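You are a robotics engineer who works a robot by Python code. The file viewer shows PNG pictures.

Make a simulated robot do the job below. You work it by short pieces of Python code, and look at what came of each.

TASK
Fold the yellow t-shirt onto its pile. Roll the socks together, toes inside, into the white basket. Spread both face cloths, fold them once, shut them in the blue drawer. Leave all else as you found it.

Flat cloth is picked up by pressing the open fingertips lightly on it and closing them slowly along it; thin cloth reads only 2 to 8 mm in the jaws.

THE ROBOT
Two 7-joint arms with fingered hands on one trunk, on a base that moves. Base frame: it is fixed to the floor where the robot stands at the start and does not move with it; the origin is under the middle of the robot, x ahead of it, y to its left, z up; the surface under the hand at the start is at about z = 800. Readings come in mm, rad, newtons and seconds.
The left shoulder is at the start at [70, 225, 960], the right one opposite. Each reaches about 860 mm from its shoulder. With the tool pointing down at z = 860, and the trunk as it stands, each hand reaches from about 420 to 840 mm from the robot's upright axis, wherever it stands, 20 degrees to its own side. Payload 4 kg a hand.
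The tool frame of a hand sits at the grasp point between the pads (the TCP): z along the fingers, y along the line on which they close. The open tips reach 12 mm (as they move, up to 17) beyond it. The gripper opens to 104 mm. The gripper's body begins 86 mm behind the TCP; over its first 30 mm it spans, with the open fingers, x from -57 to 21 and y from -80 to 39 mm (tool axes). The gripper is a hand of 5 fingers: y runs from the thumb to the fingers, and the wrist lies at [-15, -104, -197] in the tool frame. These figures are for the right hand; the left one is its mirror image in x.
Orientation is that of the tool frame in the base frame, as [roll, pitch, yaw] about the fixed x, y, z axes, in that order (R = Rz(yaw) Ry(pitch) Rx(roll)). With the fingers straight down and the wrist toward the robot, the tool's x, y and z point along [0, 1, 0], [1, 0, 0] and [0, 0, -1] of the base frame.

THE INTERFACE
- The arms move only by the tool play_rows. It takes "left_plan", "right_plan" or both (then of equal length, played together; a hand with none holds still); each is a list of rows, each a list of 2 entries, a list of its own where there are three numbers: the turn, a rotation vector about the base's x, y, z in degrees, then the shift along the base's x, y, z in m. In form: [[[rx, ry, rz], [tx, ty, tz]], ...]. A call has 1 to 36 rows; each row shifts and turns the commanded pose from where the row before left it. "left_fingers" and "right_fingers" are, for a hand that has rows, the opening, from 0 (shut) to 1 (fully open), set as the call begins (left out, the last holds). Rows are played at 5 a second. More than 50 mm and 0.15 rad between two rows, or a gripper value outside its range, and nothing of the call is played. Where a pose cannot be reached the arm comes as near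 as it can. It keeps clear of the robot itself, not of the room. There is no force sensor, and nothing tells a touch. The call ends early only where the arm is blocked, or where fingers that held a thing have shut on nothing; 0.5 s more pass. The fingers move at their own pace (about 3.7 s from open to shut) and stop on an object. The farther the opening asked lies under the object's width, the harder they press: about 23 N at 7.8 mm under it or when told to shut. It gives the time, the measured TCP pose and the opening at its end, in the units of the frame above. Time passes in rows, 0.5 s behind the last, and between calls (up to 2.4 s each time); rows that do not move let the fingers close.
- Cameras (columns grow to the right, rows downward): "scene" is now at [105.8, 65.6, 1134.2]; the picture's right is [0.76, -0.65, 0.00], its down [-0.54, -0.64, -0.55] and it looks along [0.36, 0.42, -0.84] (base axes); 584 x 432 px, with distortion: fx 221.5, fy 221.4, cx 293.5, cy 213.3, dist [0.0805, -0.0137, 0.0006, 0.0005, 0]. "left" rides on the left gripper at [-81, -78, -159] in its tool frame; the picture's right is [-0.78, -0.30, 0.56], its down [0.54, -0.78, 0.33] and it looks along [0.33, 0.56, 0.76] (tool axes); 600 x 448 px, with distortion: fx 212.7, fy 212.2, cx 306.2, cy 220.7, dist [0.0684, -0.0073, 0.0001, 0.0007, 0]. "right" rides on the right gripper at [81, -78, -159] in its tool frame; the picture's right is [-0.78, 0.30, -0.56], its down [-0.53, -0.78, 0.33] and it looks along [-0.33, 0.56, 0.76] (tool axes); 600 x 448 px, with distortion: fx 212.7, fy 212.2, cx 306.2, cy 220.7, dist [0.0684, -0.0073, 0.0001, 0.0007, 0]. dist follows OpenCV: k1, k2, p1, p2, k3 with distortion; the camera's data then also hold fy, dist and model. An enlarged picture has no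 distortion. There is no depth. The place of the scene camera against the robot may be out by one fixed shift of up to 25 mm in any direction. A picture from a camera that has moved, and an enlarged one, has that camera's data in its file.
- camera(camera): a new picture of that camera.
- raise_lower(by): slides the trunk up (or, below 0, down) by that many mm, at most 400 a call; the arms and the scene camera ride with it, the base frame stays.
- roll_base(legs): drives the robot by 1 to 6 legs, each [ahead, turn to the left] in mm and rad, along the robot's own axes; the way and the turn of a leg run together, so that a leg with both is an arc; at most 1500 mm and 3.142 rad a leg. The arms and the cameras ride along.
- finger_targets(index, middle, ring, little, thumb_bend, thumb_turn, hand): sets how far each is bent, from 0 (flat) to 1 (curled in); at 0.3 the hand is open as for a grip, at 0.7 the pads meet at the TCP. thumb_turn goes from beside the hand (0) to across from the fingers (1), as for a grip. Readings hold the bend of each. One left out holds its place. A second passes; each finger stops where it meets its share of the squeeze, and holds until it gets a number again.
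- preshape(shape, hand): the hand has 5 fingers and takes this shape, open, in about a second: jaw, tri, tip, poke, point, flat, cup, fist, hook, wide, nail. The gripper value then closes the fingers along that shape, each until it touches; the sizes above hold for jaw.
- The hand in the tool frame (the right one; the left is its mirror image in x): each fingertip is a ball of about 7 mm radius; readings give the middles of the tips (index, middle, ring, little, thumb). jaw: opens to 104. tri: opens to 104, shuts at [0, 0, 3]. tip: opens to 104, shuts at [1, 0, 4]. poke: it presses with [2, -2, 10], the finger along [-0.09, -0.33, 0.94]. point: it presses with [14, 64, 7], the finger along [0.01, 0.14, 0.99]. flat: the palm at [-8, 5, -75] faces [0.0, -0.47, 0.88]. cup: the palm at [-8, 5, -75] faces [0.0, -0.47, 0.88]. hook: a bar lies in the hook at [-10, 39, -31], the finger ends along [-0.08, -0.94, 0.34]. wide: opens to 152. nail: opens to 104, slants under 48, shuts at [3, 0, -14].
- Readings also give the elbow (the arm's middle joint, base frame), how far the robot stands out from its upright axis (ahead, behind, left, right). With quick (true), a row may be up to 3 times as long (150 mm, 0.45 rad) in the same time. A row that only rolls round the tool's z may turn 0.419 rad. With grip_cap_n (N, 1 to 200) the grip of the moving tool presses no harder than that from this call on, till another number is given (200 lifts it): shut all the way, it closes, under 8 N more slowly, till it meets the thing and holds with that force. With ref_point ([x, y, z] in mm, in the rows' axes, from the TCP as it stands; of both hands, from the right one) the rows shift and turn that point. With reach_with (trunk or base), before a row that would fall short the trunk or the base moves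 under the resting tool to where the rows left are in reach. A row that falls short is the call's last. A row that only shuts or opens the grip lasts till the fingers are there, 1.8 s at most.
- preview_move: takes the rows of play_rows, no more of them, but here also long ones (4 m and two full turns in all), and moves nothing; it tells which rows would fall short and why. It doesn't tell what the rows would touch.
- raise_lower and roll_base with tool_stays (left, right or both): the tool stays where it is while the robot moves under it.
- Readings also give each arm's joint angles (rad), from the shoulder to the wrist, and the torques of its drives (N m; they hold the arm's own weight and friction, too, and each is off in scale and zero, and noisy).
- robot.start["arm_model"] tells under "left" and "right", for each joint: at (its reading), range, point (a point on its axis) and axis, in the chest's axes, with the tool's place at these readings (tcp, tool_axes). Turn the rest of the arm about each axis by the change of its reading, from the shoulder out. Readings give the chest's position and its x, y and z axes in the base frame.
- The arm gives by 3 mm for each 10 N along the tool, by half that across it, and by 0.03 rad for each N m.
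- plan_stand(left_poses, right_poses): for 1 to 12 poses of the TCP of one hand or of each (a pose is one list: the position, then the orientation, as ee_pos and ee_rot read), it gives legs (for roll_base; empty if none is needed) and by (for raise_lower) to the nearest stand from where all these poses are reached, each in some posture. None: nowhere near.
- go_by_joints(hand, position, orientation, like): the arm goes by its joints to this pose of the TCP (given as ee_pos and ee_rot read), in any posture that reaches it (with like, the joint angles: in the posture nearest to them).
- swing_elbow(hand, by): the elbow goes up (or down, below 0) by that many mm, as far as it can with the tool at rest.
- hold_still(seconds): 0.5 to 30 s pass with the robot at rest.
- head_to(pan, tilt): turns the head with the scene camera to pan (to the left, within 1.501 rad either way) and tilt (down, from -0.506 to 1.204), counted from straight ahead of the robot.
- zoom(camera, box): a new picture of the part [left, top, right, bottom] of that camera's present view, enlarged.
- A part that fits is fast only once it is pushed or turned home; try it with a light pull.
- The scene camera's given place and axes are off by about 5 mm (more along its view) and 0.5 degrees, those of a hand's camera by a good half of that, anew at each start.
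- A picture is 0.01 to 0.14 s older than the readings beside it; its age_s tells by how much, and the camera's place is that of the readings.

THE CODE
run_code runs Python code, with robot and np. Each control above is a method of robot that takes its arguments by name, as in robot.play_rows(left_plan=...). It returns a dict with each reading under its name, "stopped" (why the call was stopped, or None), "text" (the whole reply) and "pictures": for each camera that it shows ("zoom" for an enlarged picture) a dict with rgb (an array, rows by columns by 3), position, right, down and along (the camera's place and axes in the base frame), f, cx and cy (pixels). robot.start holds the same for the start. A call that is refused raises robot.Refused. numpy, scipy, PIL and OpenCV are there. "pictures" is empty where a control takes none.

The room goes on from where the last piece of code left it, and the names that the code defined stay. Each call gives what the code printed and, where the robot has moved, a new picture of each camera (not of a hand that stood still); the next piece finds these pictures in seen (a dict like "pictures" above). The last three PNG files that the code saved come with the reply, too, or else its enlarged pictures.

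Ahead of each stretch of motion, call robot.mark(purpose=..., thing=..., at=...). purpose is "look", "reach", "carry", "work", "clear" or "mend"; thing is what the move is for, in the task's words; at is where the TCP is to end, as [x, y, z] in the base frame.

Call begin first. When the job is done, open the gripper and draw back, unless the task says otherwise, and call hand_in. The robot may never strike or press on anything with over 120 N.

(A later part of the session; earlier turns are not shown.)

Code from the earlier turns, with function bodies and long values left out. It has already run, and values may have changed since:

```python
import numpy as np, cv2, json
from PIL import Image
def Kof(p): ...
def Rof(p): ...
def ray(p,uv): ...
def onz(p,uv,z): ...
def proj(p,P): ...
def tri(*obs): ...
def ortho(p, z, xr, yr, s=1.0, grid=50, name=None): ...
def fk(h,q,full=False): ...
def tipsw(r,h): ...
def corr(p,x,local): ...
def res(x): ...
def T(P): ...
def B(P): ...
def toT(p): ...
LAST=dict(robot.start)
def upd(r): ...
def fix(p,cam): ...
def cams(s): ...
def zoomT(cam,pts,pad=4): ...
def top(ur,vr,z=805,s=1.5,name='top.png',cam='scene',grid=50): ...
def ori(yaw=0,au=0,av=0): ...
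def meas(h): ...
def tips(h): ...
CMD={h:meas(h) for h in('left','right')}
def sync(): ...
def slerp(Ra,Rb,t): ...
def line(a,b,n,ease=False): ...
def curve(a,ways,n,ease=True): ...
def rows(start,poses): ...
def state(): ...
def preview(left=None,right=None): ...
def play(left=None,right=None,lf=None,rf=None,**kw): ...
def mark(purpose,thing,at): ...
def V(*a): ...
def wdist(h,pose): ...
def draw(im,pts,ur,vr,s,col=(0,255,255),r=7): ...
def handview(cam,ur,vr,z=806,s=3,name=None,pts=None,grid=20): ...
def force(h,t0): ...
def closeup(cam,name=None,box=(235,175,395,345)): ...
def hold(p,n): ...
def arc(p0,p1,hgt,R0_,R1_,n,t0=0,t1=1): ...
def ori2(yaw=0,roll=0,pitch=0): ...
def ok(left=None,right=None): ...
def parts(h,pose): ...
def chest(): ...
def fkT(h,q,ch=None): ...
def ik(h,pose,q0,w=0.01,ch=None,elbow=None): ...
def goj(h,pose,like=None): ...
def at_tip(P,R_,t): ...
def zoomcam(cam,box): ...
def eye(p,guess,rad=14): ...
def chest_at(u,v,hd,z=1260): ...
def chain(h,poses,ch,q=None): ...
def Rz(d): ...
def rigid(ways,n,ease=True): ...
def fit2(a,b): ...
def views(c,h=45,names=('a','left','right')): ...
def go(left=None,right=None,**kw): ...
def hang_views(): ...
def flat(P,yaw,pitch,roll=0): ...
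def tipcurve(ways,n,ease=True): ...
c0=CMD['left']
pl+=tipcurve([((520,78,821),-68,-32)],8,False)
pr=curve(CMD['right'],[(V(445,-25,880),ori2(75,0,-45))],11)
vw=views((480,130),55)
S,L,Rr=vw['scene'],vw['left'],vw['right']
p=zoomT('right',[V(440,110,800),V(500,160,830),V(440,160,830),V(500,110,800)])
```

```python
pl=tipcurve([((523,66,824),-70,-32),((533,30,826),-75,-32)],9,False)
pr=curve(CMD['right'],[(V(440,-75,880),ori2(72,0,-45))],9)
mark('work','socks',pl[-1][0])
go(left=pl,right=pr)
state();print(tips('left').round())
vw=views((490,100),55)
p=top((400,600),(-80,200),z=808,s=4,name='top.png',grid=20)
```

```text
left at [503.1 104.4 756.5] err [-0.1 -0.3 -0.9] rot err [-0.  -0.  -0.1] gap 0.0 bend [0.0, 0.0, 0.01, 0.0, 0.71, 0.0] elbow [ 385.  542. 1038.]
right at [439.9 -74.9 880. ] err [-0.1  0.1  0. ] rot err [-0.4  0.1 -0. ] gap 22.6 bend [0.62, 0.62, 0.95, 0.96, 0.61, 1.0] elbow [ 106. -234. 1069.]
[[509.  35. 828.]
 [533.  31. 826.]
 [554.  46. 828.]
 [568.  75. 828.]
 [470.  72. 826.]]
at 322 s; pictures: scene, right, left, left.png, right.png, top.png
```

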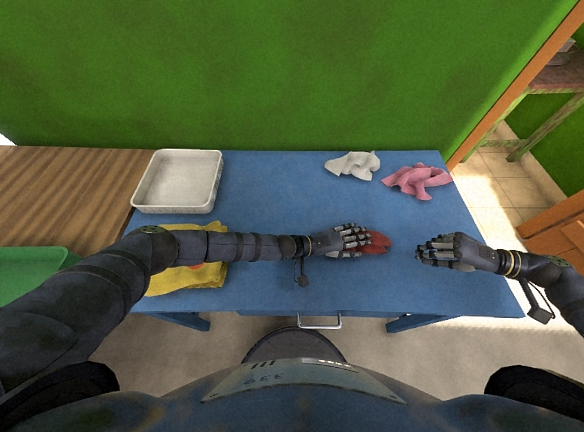

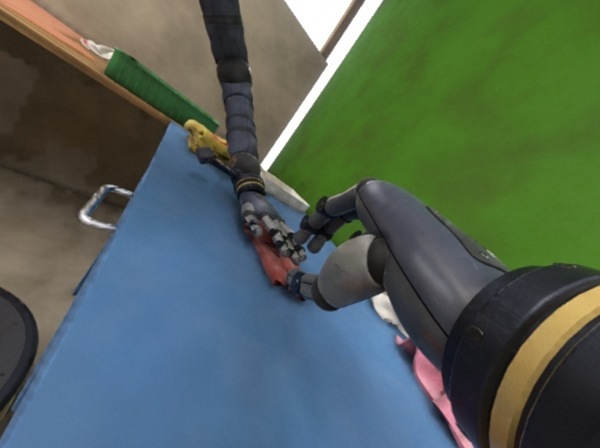

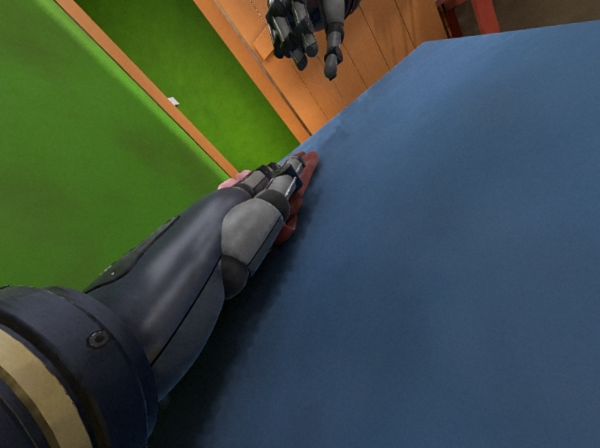

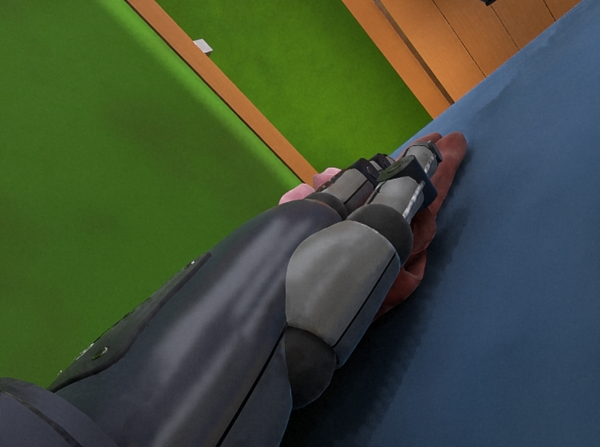

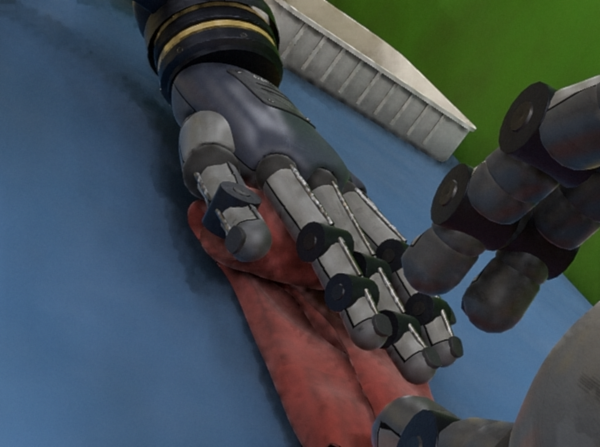

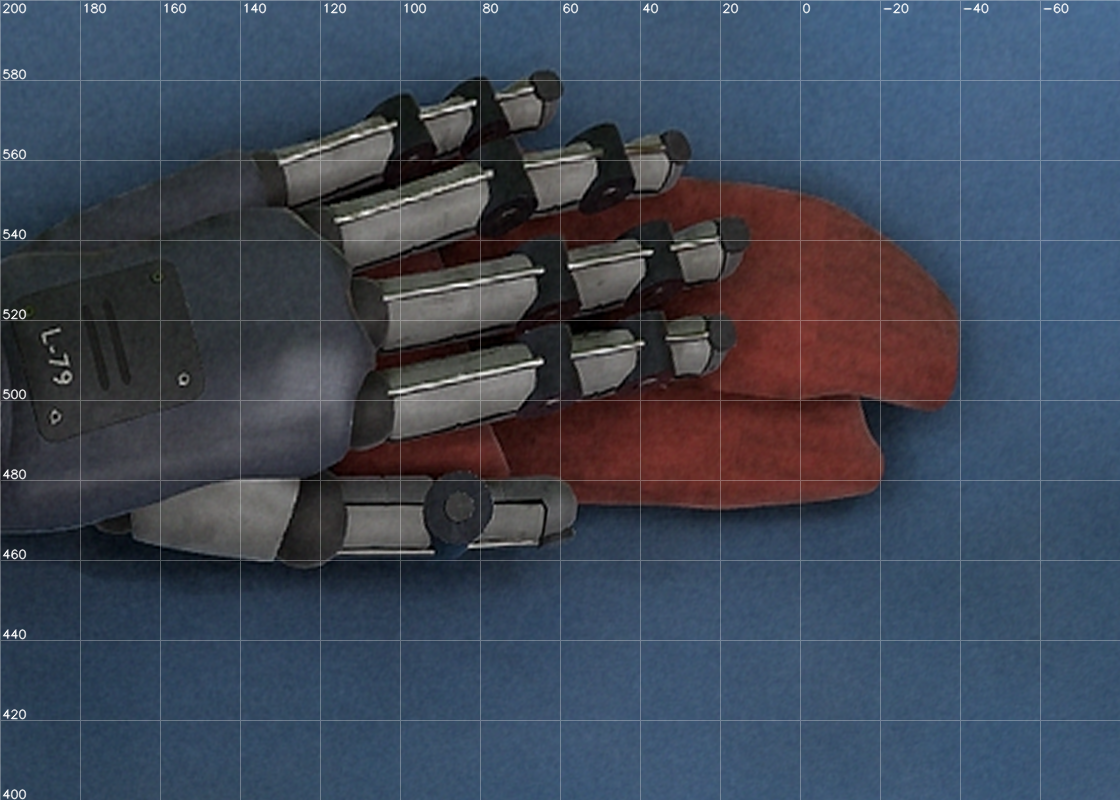

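```python
pl=tipcurve([((533,15,829),-77,-32),((532,-35,832),-82,-32)],11,False)
pr=curve(CMD['right'],[(V(420,-130,880),ori2(68,0,-45))],11)
mark('work','socks',pl[-1][0])
go(left=pl,right=pr)
state();print(tips('left').round())
vw=views((495,60),55)
p=top((400,600),(-100,180),z=808,s=4,name='top.png',grid=20)
```

```text
left at [510.9  42.1 762.5] err [-0.7 -0.7 -0.9] rot err [ 0.3  0.2 -0.2] gap 0.0 bend [0.0, 0.0, 0.01, 0.0, 0.71, 0.0] elbow [ 419.  460. 1075.]
right at [ 420.2 -129.6  880.2] err [0.2 0.4 0.2] rot err [-0.2  0.1 -0.3] gap 22.6 bend [0.62, 0.62, 0.95, 0.96, 0.61, 1.0] elbow [  87. -231. 1072.]
[[508. -28. 834.]
 [532. -35. 831.]
 [554. -22. 834.]
 [572.   4. 833.]
 [475.  14. 832.]]
at 325 s; pictures: scene, right, left, left.png, right.png, top.png
```

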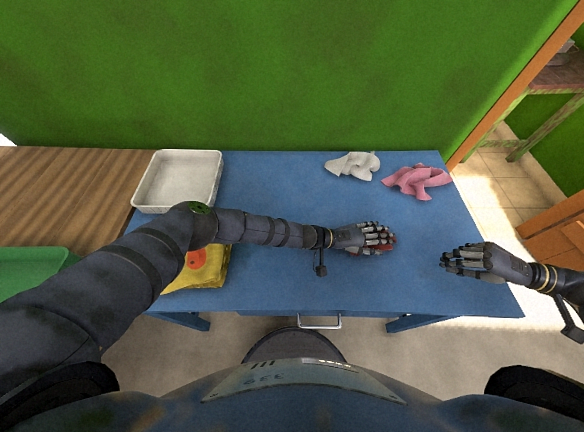

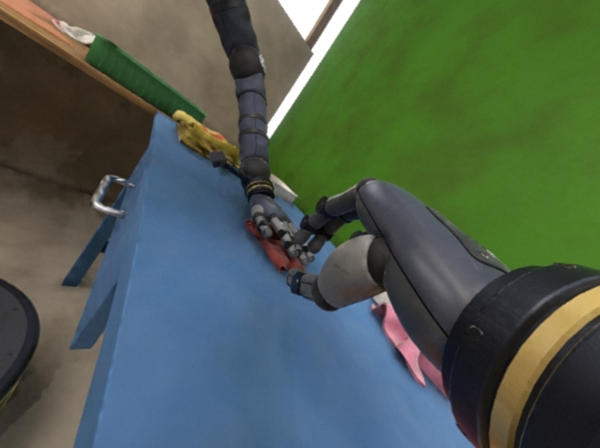

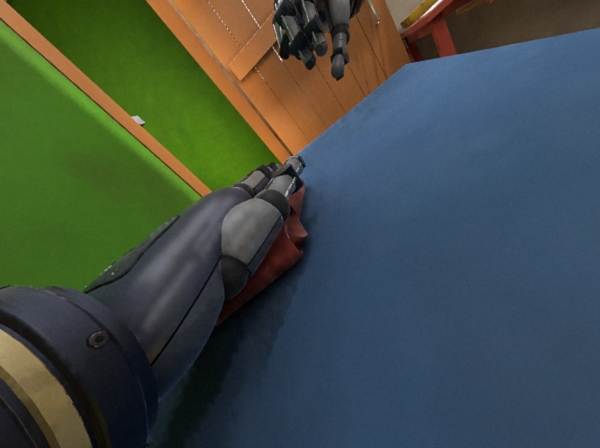

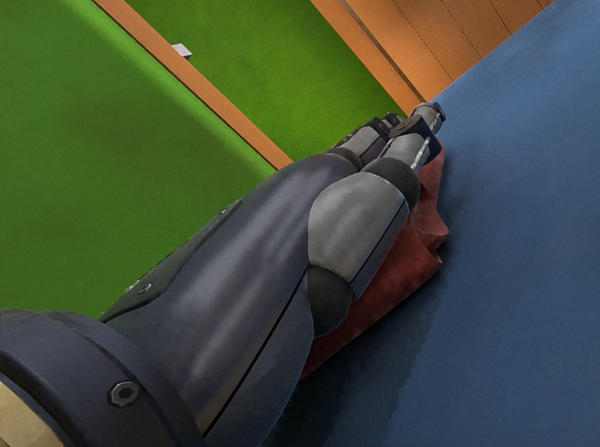

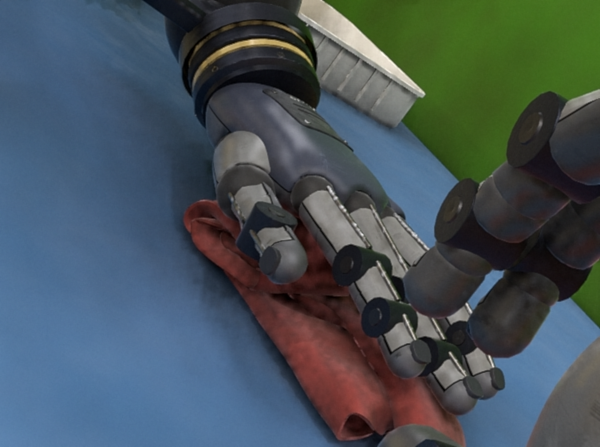

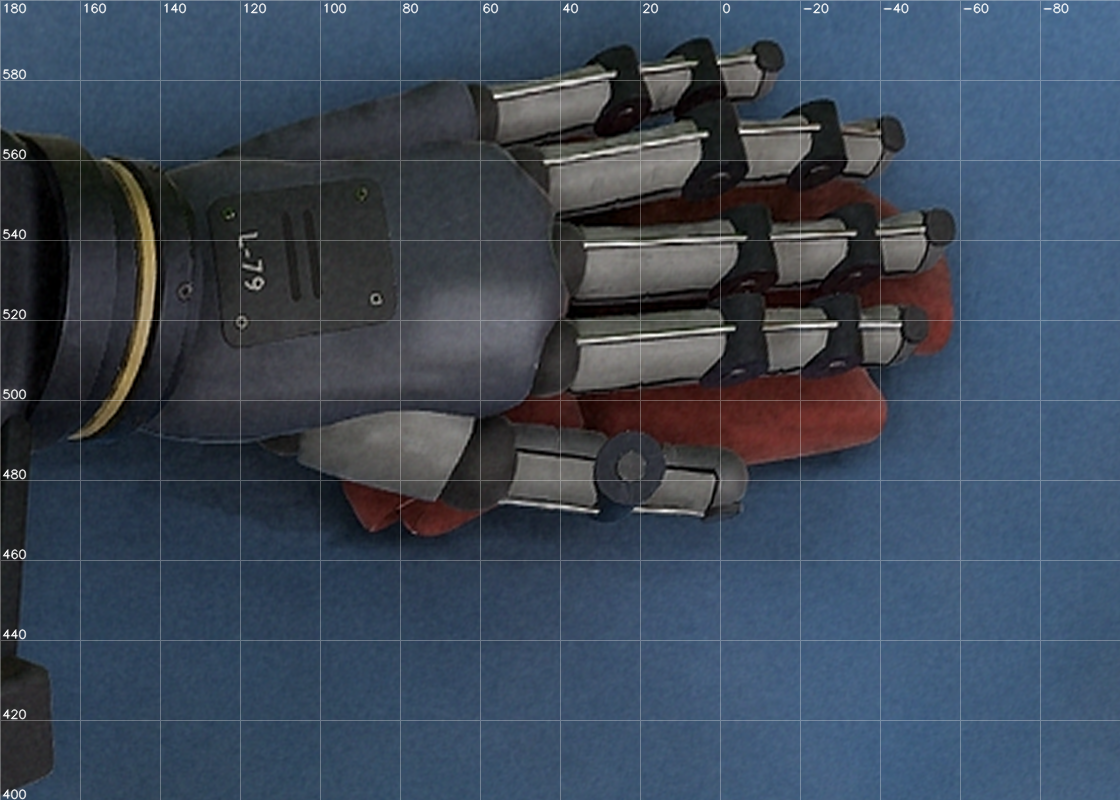

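```python
pl=tipcurve([((532,-30,852),-82,-30),((520,50,868),-84,-28),((508,128,852),-86,-28)],10)
mark('reach','socks',pl[-1][0])
go(left=pl)
state();print(tips('left').round())
vw=views((510,40),55)
p=top((420,600),(-100,160),z=815,s=4,name='top.png',grid=20)
Image.fromarray(vw['right']['rgb']).resize((1200,896),Image.LANCZOS).save('right.png')
Image.fromarray(vw['left']['rgb']).resize((1200,896),Image.LANCZOS).save('left.png')
```

```text
left at [491.9 211.9 788.9] err [-0.9  0.3 -0.2] rot err [ 0.  -0.1  0.1] gap 0.0 bend [0.0, 0.0, 0.01, 0.0, 0.71, 0.0] elbow [ 430.  602. 1139.]
right at [ 420.1 -129.3  880.3] err [0.1 0.7 0.3] rot err [-0.2  0.1 -0.1] gap 22.6 bend [0.62, 0.62, 0.95, 0.96, 0.61, 1.0] elbow [  87. -232. 1071.]
[[485. 138. 855.]
 [508. 128. 856.]
 [531. 141. 856.]
 [550. 166. 857.]
 [454. 182. 857.]]
at 327 s; pictures: scene, left, top.png, right.png, left.png
```

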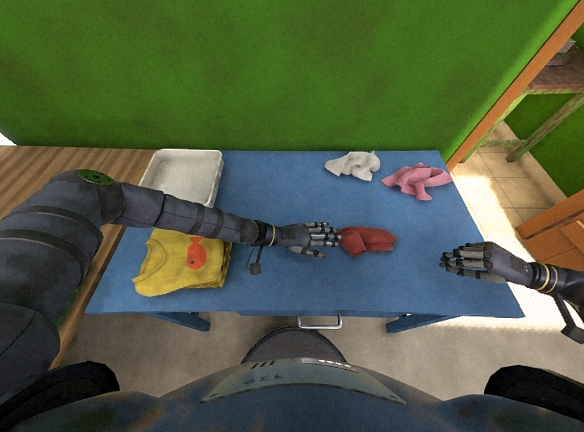

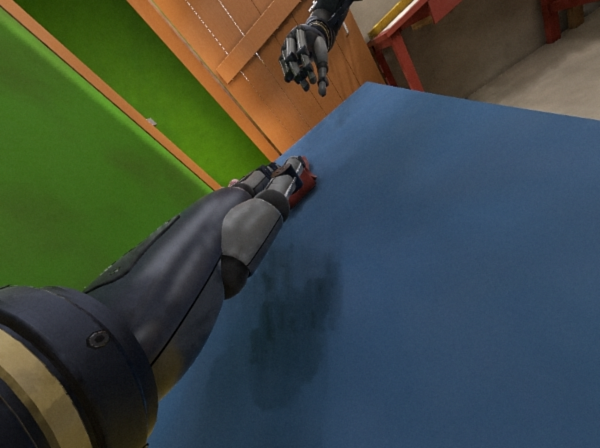

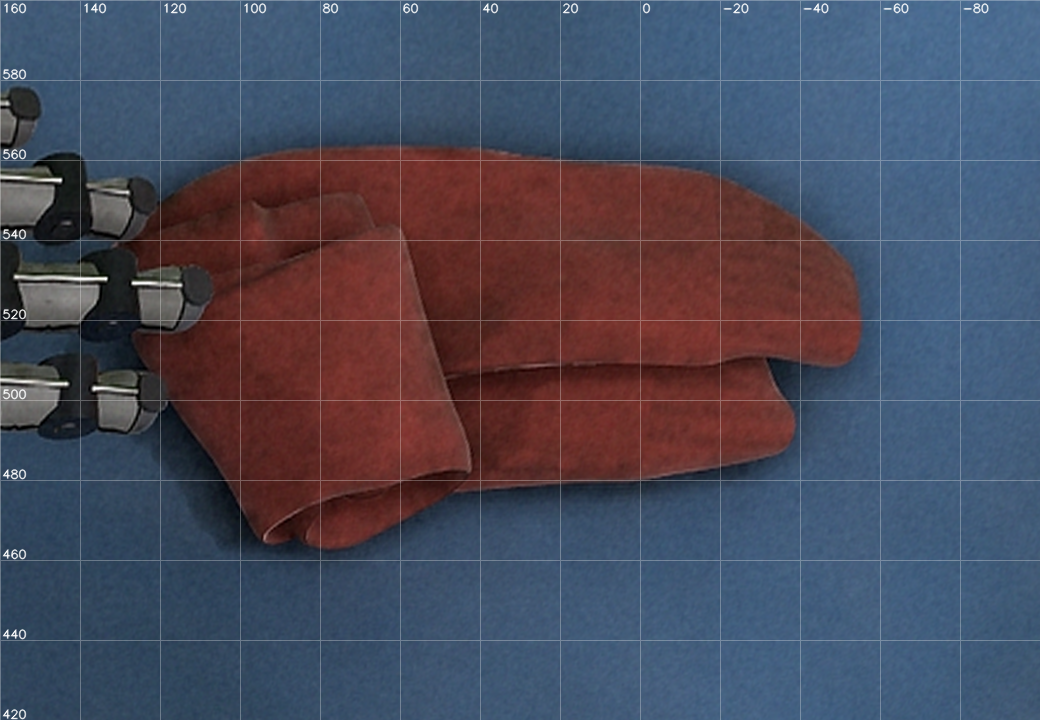

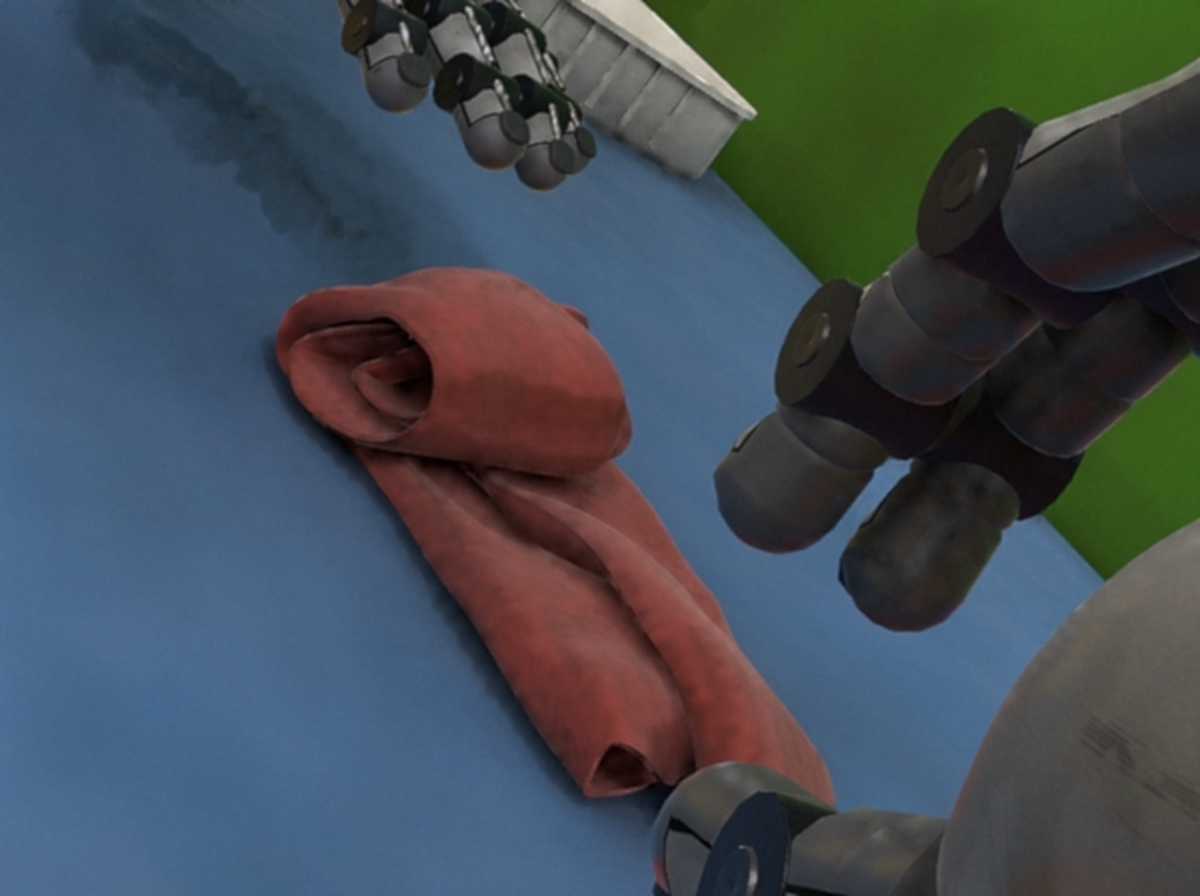

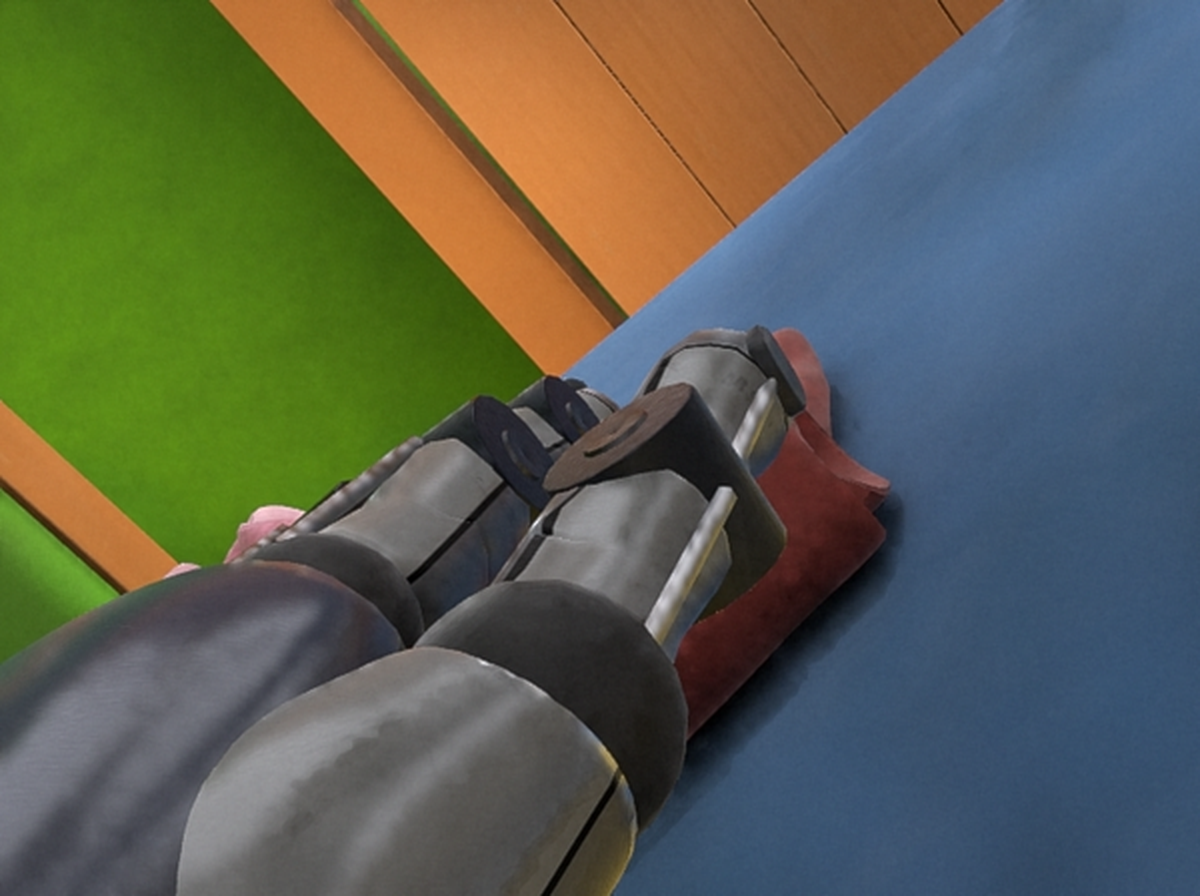

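```python
S,Rr=vw['scene'],vw['right']
def tt(uv_top,z,cam,px): return tri((S,tuple(proj(S,[V(uv_top[0],uv_top[1],z)])[0])),(cam,px))
print(tt((482,43),815,Rr,(216,190)))
print(tt((478,62),815,Rr,(200,160)))
print(tt((464,94),815,Rr,(142,160)))
print(tt((543,60),815,Rr,(315,212)))
print(tt((548,96),815,Rr,(290,155)))
for v in(85,-50,-110,-180,-235): print(v,wdist('left',flat((515,v,835),-82,-32)))
```

```text
(array([477.3,  47. , 828.2]), [1.0, 1.0])
(array([473.9,  65.6, 829.7]), [2.1, 2.1])
(array([467.8,  92. , 810.3]), [1.8, 1.8])
(array([535.7,  64.4, 831.4]), [1.4, 1.4])
(array([535.1, 102.2, 839.1]), [0.1, 0.1])
85 495
-50 533
-110 559
-180 596
-235 629
at 327 s; pictures: none, as the robot has not moved
```

```python
pl=tipcurve([((507,92,848),-76,-31),((507,76,834),-74,-32)],5)
c0=CMD['left'];CMD['left']=pl[-1]
pl+=tipcurve([((514,30,833),-78,-32),((522,-20,834),-84,-32)],14,False);CMD['left']=c0
mark('work','socks',pl[-1][0])
go(left=pl)
state();print(tips('left').round())
vw=views((510,20),55)
p=top((420,600),(-140,120),z=808,s=4,name='top.png',grid=20)
```

```text
left at [503.7  58.2 765.1] err [-0.6 -0.3 -0.3] rot err [ 0.3  0.2 -0. ] gap 0.0 bend [0.0, 0.0, 0.01, 0.0, 0.71, 0.0] elbow [ 426.  474. 1082.]
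right at [ 420.1 -129.8  880. ] err [0.1 0.2 0. ] rot err [-0.2  0.1 -0.1] gap 22.6 bend [0.62, 0.62, 0.95, 0.96, 0.61, 1.0] elbow [  87. -232. 1071.]
[[499. -12. 836.]
 [523. -21. 837.]
 [545.  -7. 836.]
 [563.  18. 836.]
 [467.  31. 835.]]
at 332 s; pictures: scene, left, left.png, right.png, top.png
```

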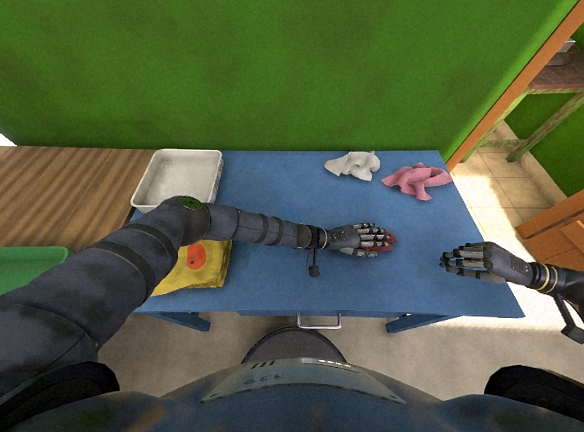

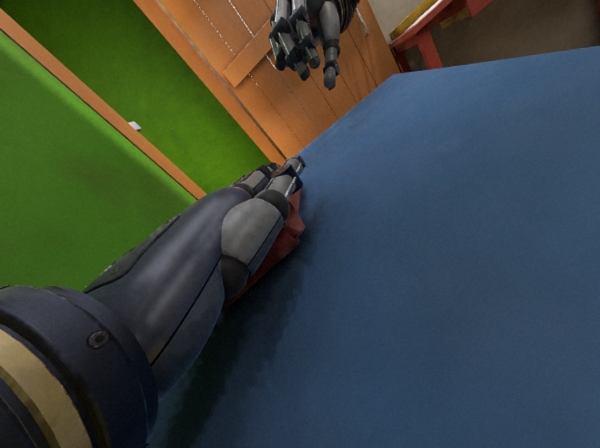

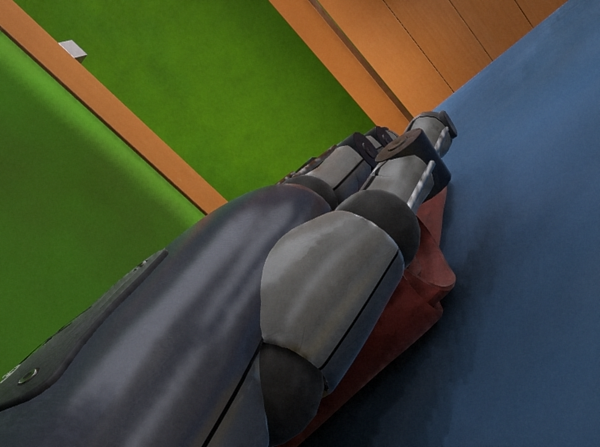

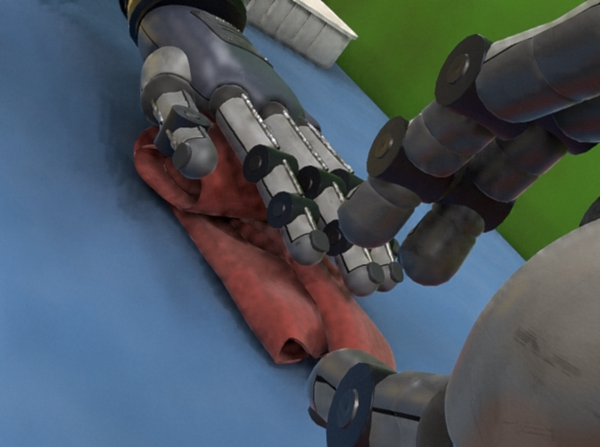

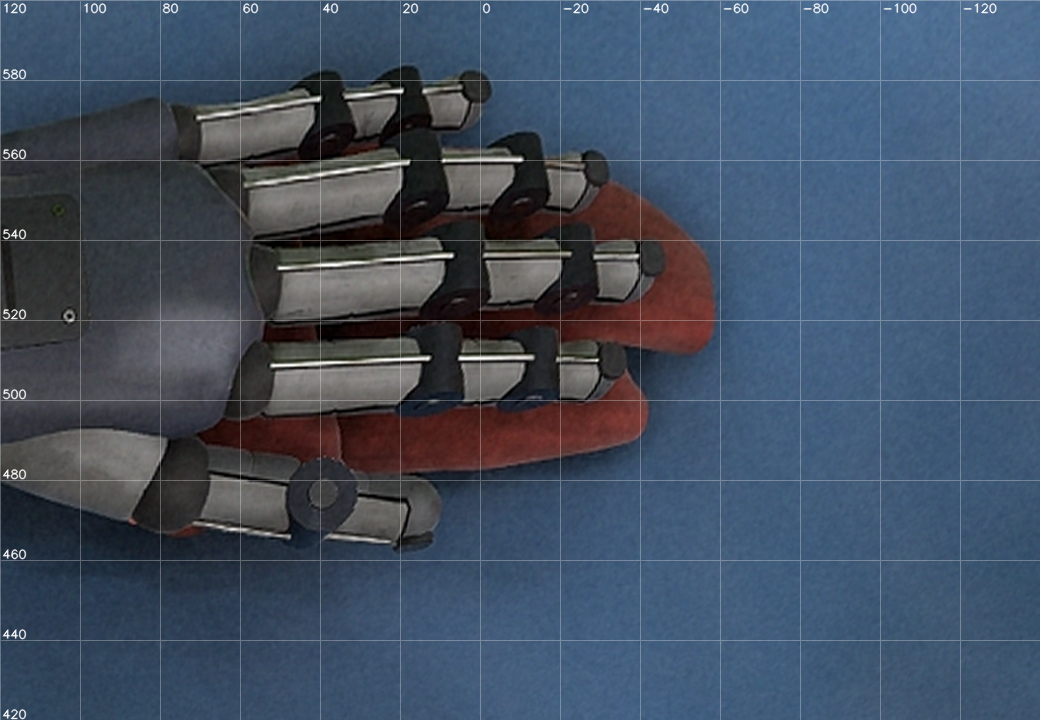

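```python
pl=tipcurve([((522,-22,827),-84,-32)],2)
c0=CMD['left'];CMD['left']=pl[-1]
pl+=tipcurve([((524,-70,828),-88,-32),((524,-125,831),-92,-32)],15,False);CMD['left']=c0
pr=curve(CMD['right'],[(V(405,-175,880),ori2(65,0,-45))],17)
mark('work','socks',pl[-1][0])
go(left=pl,right=pr)
state();print(tips('left').round())
vw=views((510,-20),55)
p=top((420,600),(-180,80),z=808,s=4,name='top.png',grid=20)
```

```text
["left hand would fall short: row 14, 15, 16, 17 (row 14: the arm would meet the robot's body; short by 7.0 mm and 0.017 rad; the last pose is in reach with the trunk moved"]
Traceback (most recent call last):
  File "code119", line 6, in <module>
    go(left=pl,right=pr)
    ~~^^^^^^^^^^^^^^^^^^
  File "code87", line 4, in go
    if o!=['every row is in reach']: print(o);raise RuntimeError('not in reach')
                                              ^^^^^^^^^^^^^^^^^^^^^^^^^^^^^^^^^^
RuntimeError: not in reach
at 332 s; pictures: scene
```

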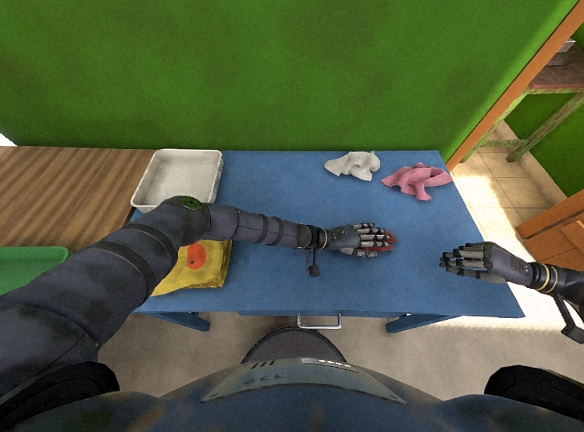

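```python
mark('work','socks',CMD['left'][0])
c0=dict(CMD)
upd(robot.roll_base(legs=[[0,-0.45]],tool_stays='both'))
state();sync()
TM=np.array(LAST['left_fingertips'][1]);print(TM,tips('left').round())
TM=V(9.4,104.1,-15.9)
pl=tipcurve([((522,-22,827),-84,-32)],2)
c0=CMD['left'];CMD['left']=pl[-1]
pl+=tipcurve([((524,-70,828),-88,-32),((524,-125,831),-92,-32)],15,False);CMD['left']=c0
pr=curve(CMD['right'],[(V(405,-175,880),ori2(62,0,-45))],17)
mark('work','socks',pl[-1][0])
go(left=pl,right=pr)
state();print(tips('left').round())
vw=views((510,-20),55)
p=top((420,600),(-180,80),z=808,s=4,name='top.png',grid=20)
```

```text
left at [504.7  61.  764.5] err [ 0.4  2.6 -0.9] rot err [0.4 0.  0.3] gap 0.0 bend [0.0, 0.0, 0.01, 0.0, 0.71, 0.0] elbow [ 461.  520. 1034.]
right at [ 422.6 -126.8  880.1] err [2.6 3.2 0.1] rot err [-0.2  0.1  0.4] gap 22.6 bend [0.62, 0.62, 0.95, 0.96, 0.61, 1.0] elbow [  88. -196. 1017.]
[ 10.5 106.7 -18.9] [[500.  -9. 835.]
 [524. -18. 837.]
 [546.  -4. 836.]
 [564.  21. 835.]
 [468.  34. 834.]]
left at [517.5 -45.4 762.7] err [ 0.1 -0.5  0.3] rot err [ 0.3 -0.2 -0. ] gap 0.0 bend [0.0, 0.0, 0.01, 0.0, 0.71, 0.0] elbow [ 505.  384. 1074.]
right at [ 405.5 -174.9  879.6] err [ 0.5  0.1 -0.4] rot err [-0.1  0.1  0.1] gap 22.6 bend [0.62, 0.62, 0.95, 0.96, 0.61, 1.0] elbow [  67. -205. 1023.]
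[[ 503. -114.  833.]
 [ 525. -127.  835.]
 [ 549. -116.  834.]
 [ 571.  -93.  834.]
 [ 477.  -67.  832.]]
at 340 s; pictures: scene, right, left, left.png, right.png, top.png
```

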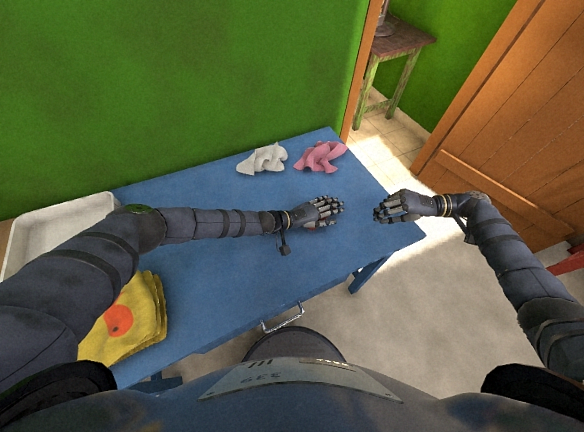

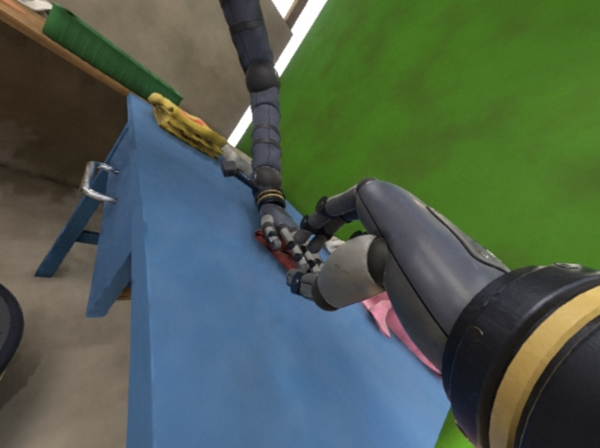

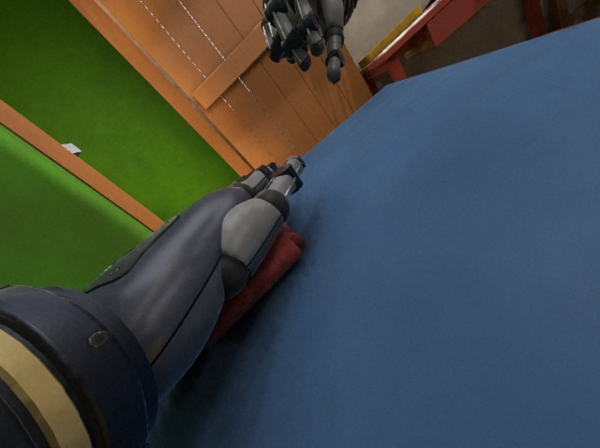

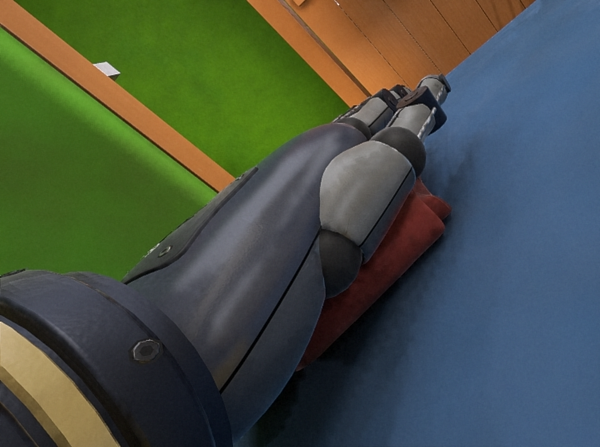

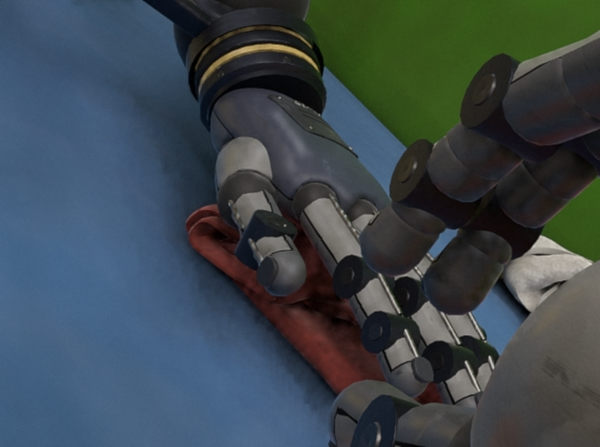

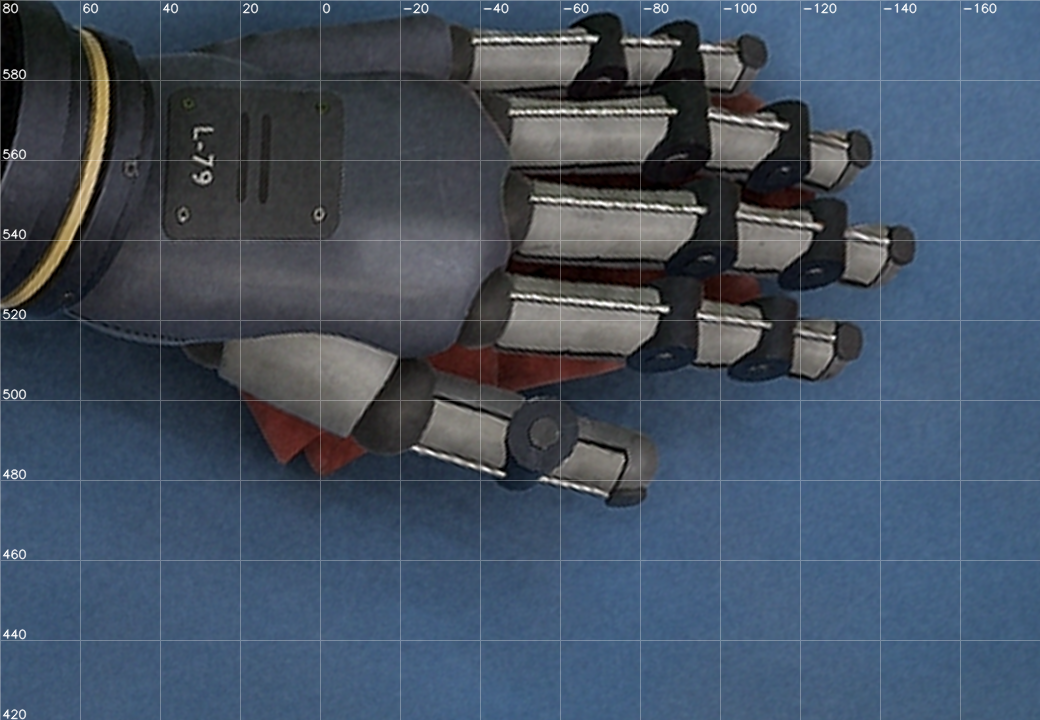

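```python
pl=tipcurve([((524,-120,855),-90,-30),((510,0,890),-80,-25),((480,200,930),-65,-15)],12)
mark('clear','socks',pl[-1][0])
go(left=pl)
vw=views((530,-40),55)
p=top((440,640),(-160,100),z=815,s=4,name='top.png',grid=20)
Image.fromarray(vw['right']['rgb']).resize((1200,896),Image.LANCZOS).save('right.png')
Image.fromarray(vw['left']['rgb']).resize((1200,896),Image.LANCZOS).save('left.png')
```

```text
at 343 s; pictures: scene, left, top.png, right.png, left.png
```

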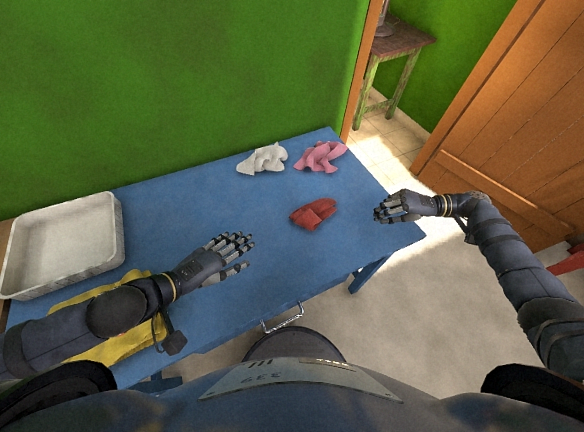

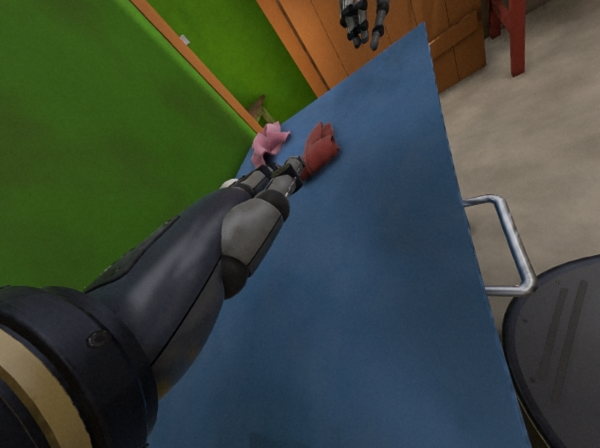

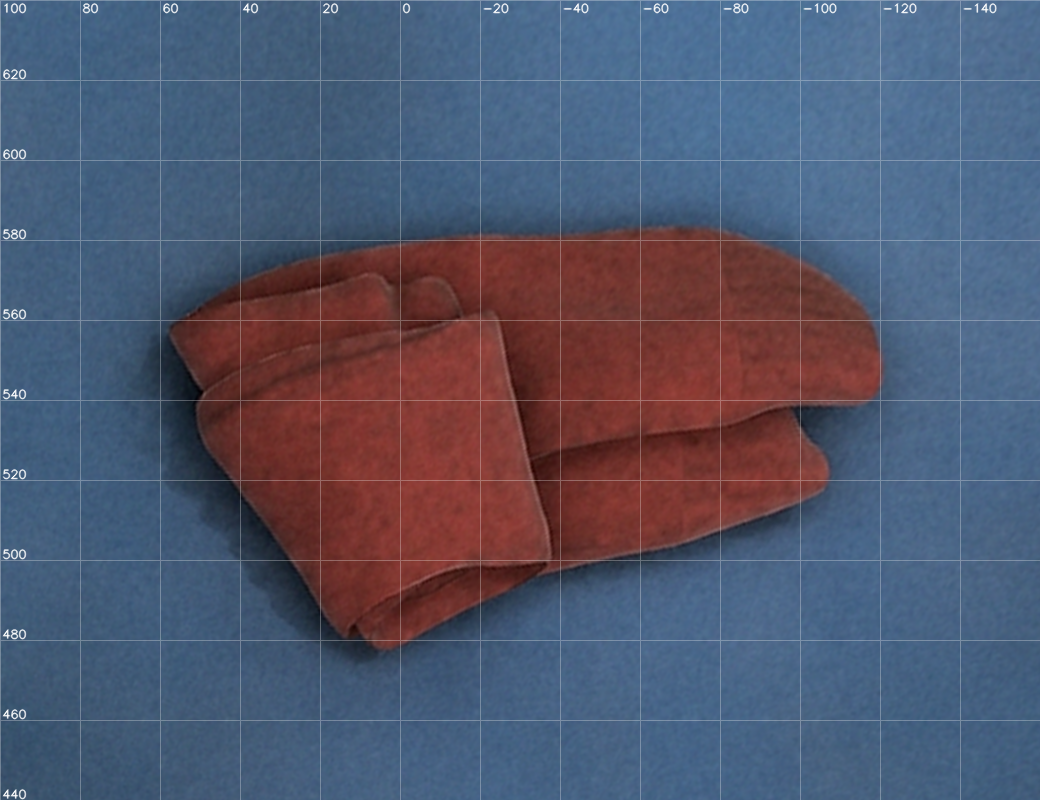

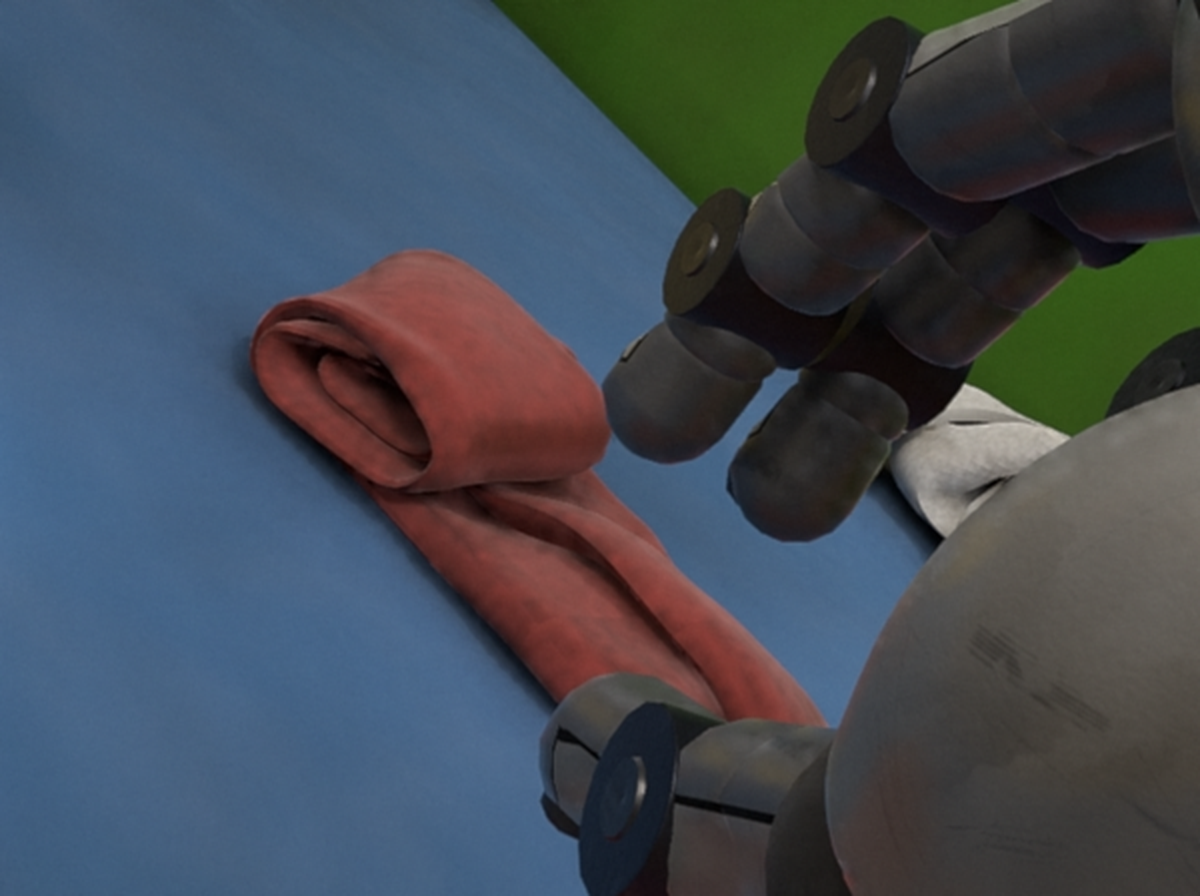

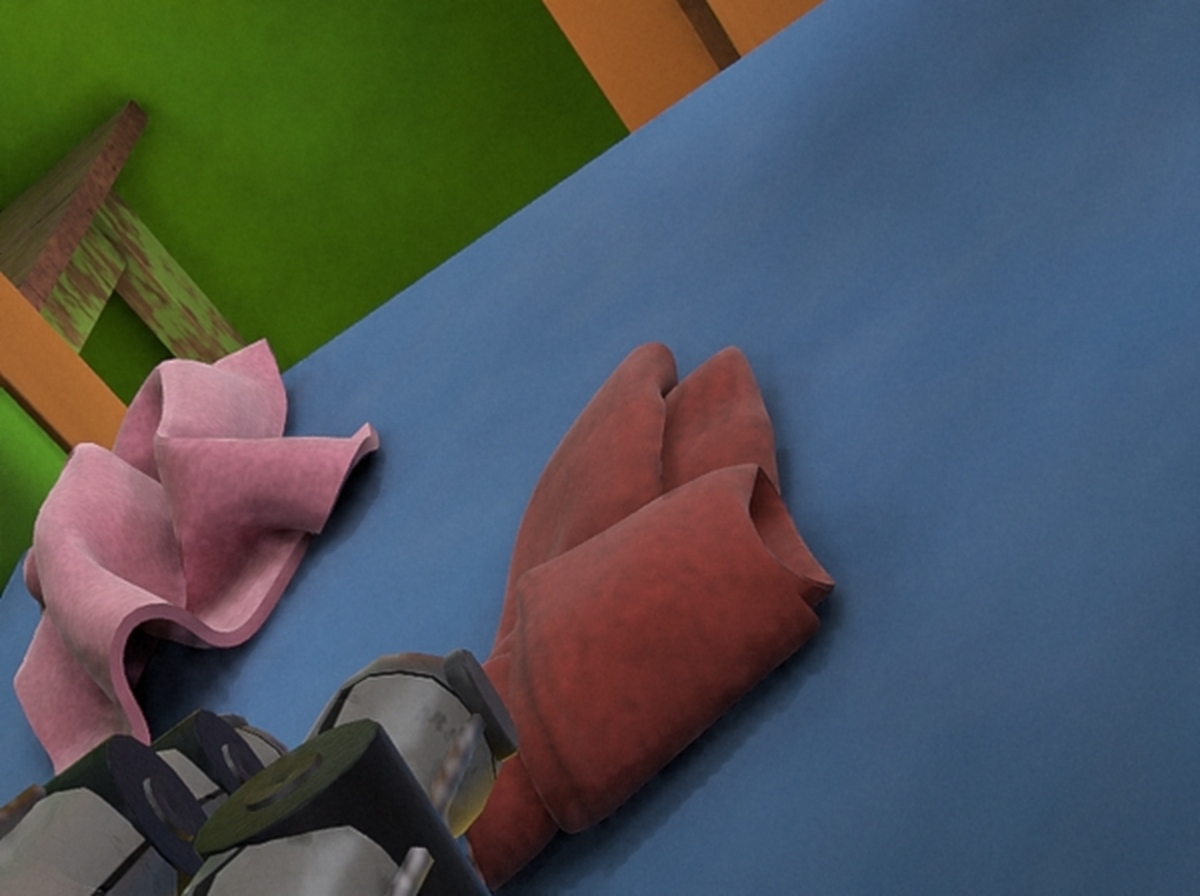

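```python
FO=V(-2.5,24.5,4);FC=V(-2.5,15,4)
Ra=ori2(113,0,35);Rb=ori2(113,0,48)
A1=at_tip((518,49,808),Ra,FO)
A0=(A1[0]+V(-6,12,30),Ra)
pr=curve(CMD['right'],[(V(470,-40,900),ori2(95,0,0)),A0,A1],16)
print(ok(right=pr));print(A1[0])
mark('reach','socks',A1[0])
go(right=pr,rf=0.34)
state();print(tips('right').round())
vw=views((525,15),45)
```

```text
['every row is in reach']
[522.64395216  31.66127266 825.32923087]
left at [430.4 283.8 887.8] err [-0.3  0.4  0.1] rot err [ 0.1  0.  -0.2] gap 0.0 bend [0.0, 0.0, 0.01, 0.0, 0.71, 0.0] elbow [ 330.  722. 1135.]
right at [522.   32.2 825.5] err [-0.7  0.5  0.2] rot err [-0.1  0.2 -0.2] gap 35.5 bend [0.56, 0.56, 0.95, 0.96, 0.56, 1.0] elbow [ 272. -115. 1063.]
[[507.  45. 808.]
 [523.  52. 808.]
 [535.  67. 875.]
 [545.  73. 881.]
 [531.  12. 839.]]
at 347 s; pictures: scene, right, a.png, left.png, right.png
```

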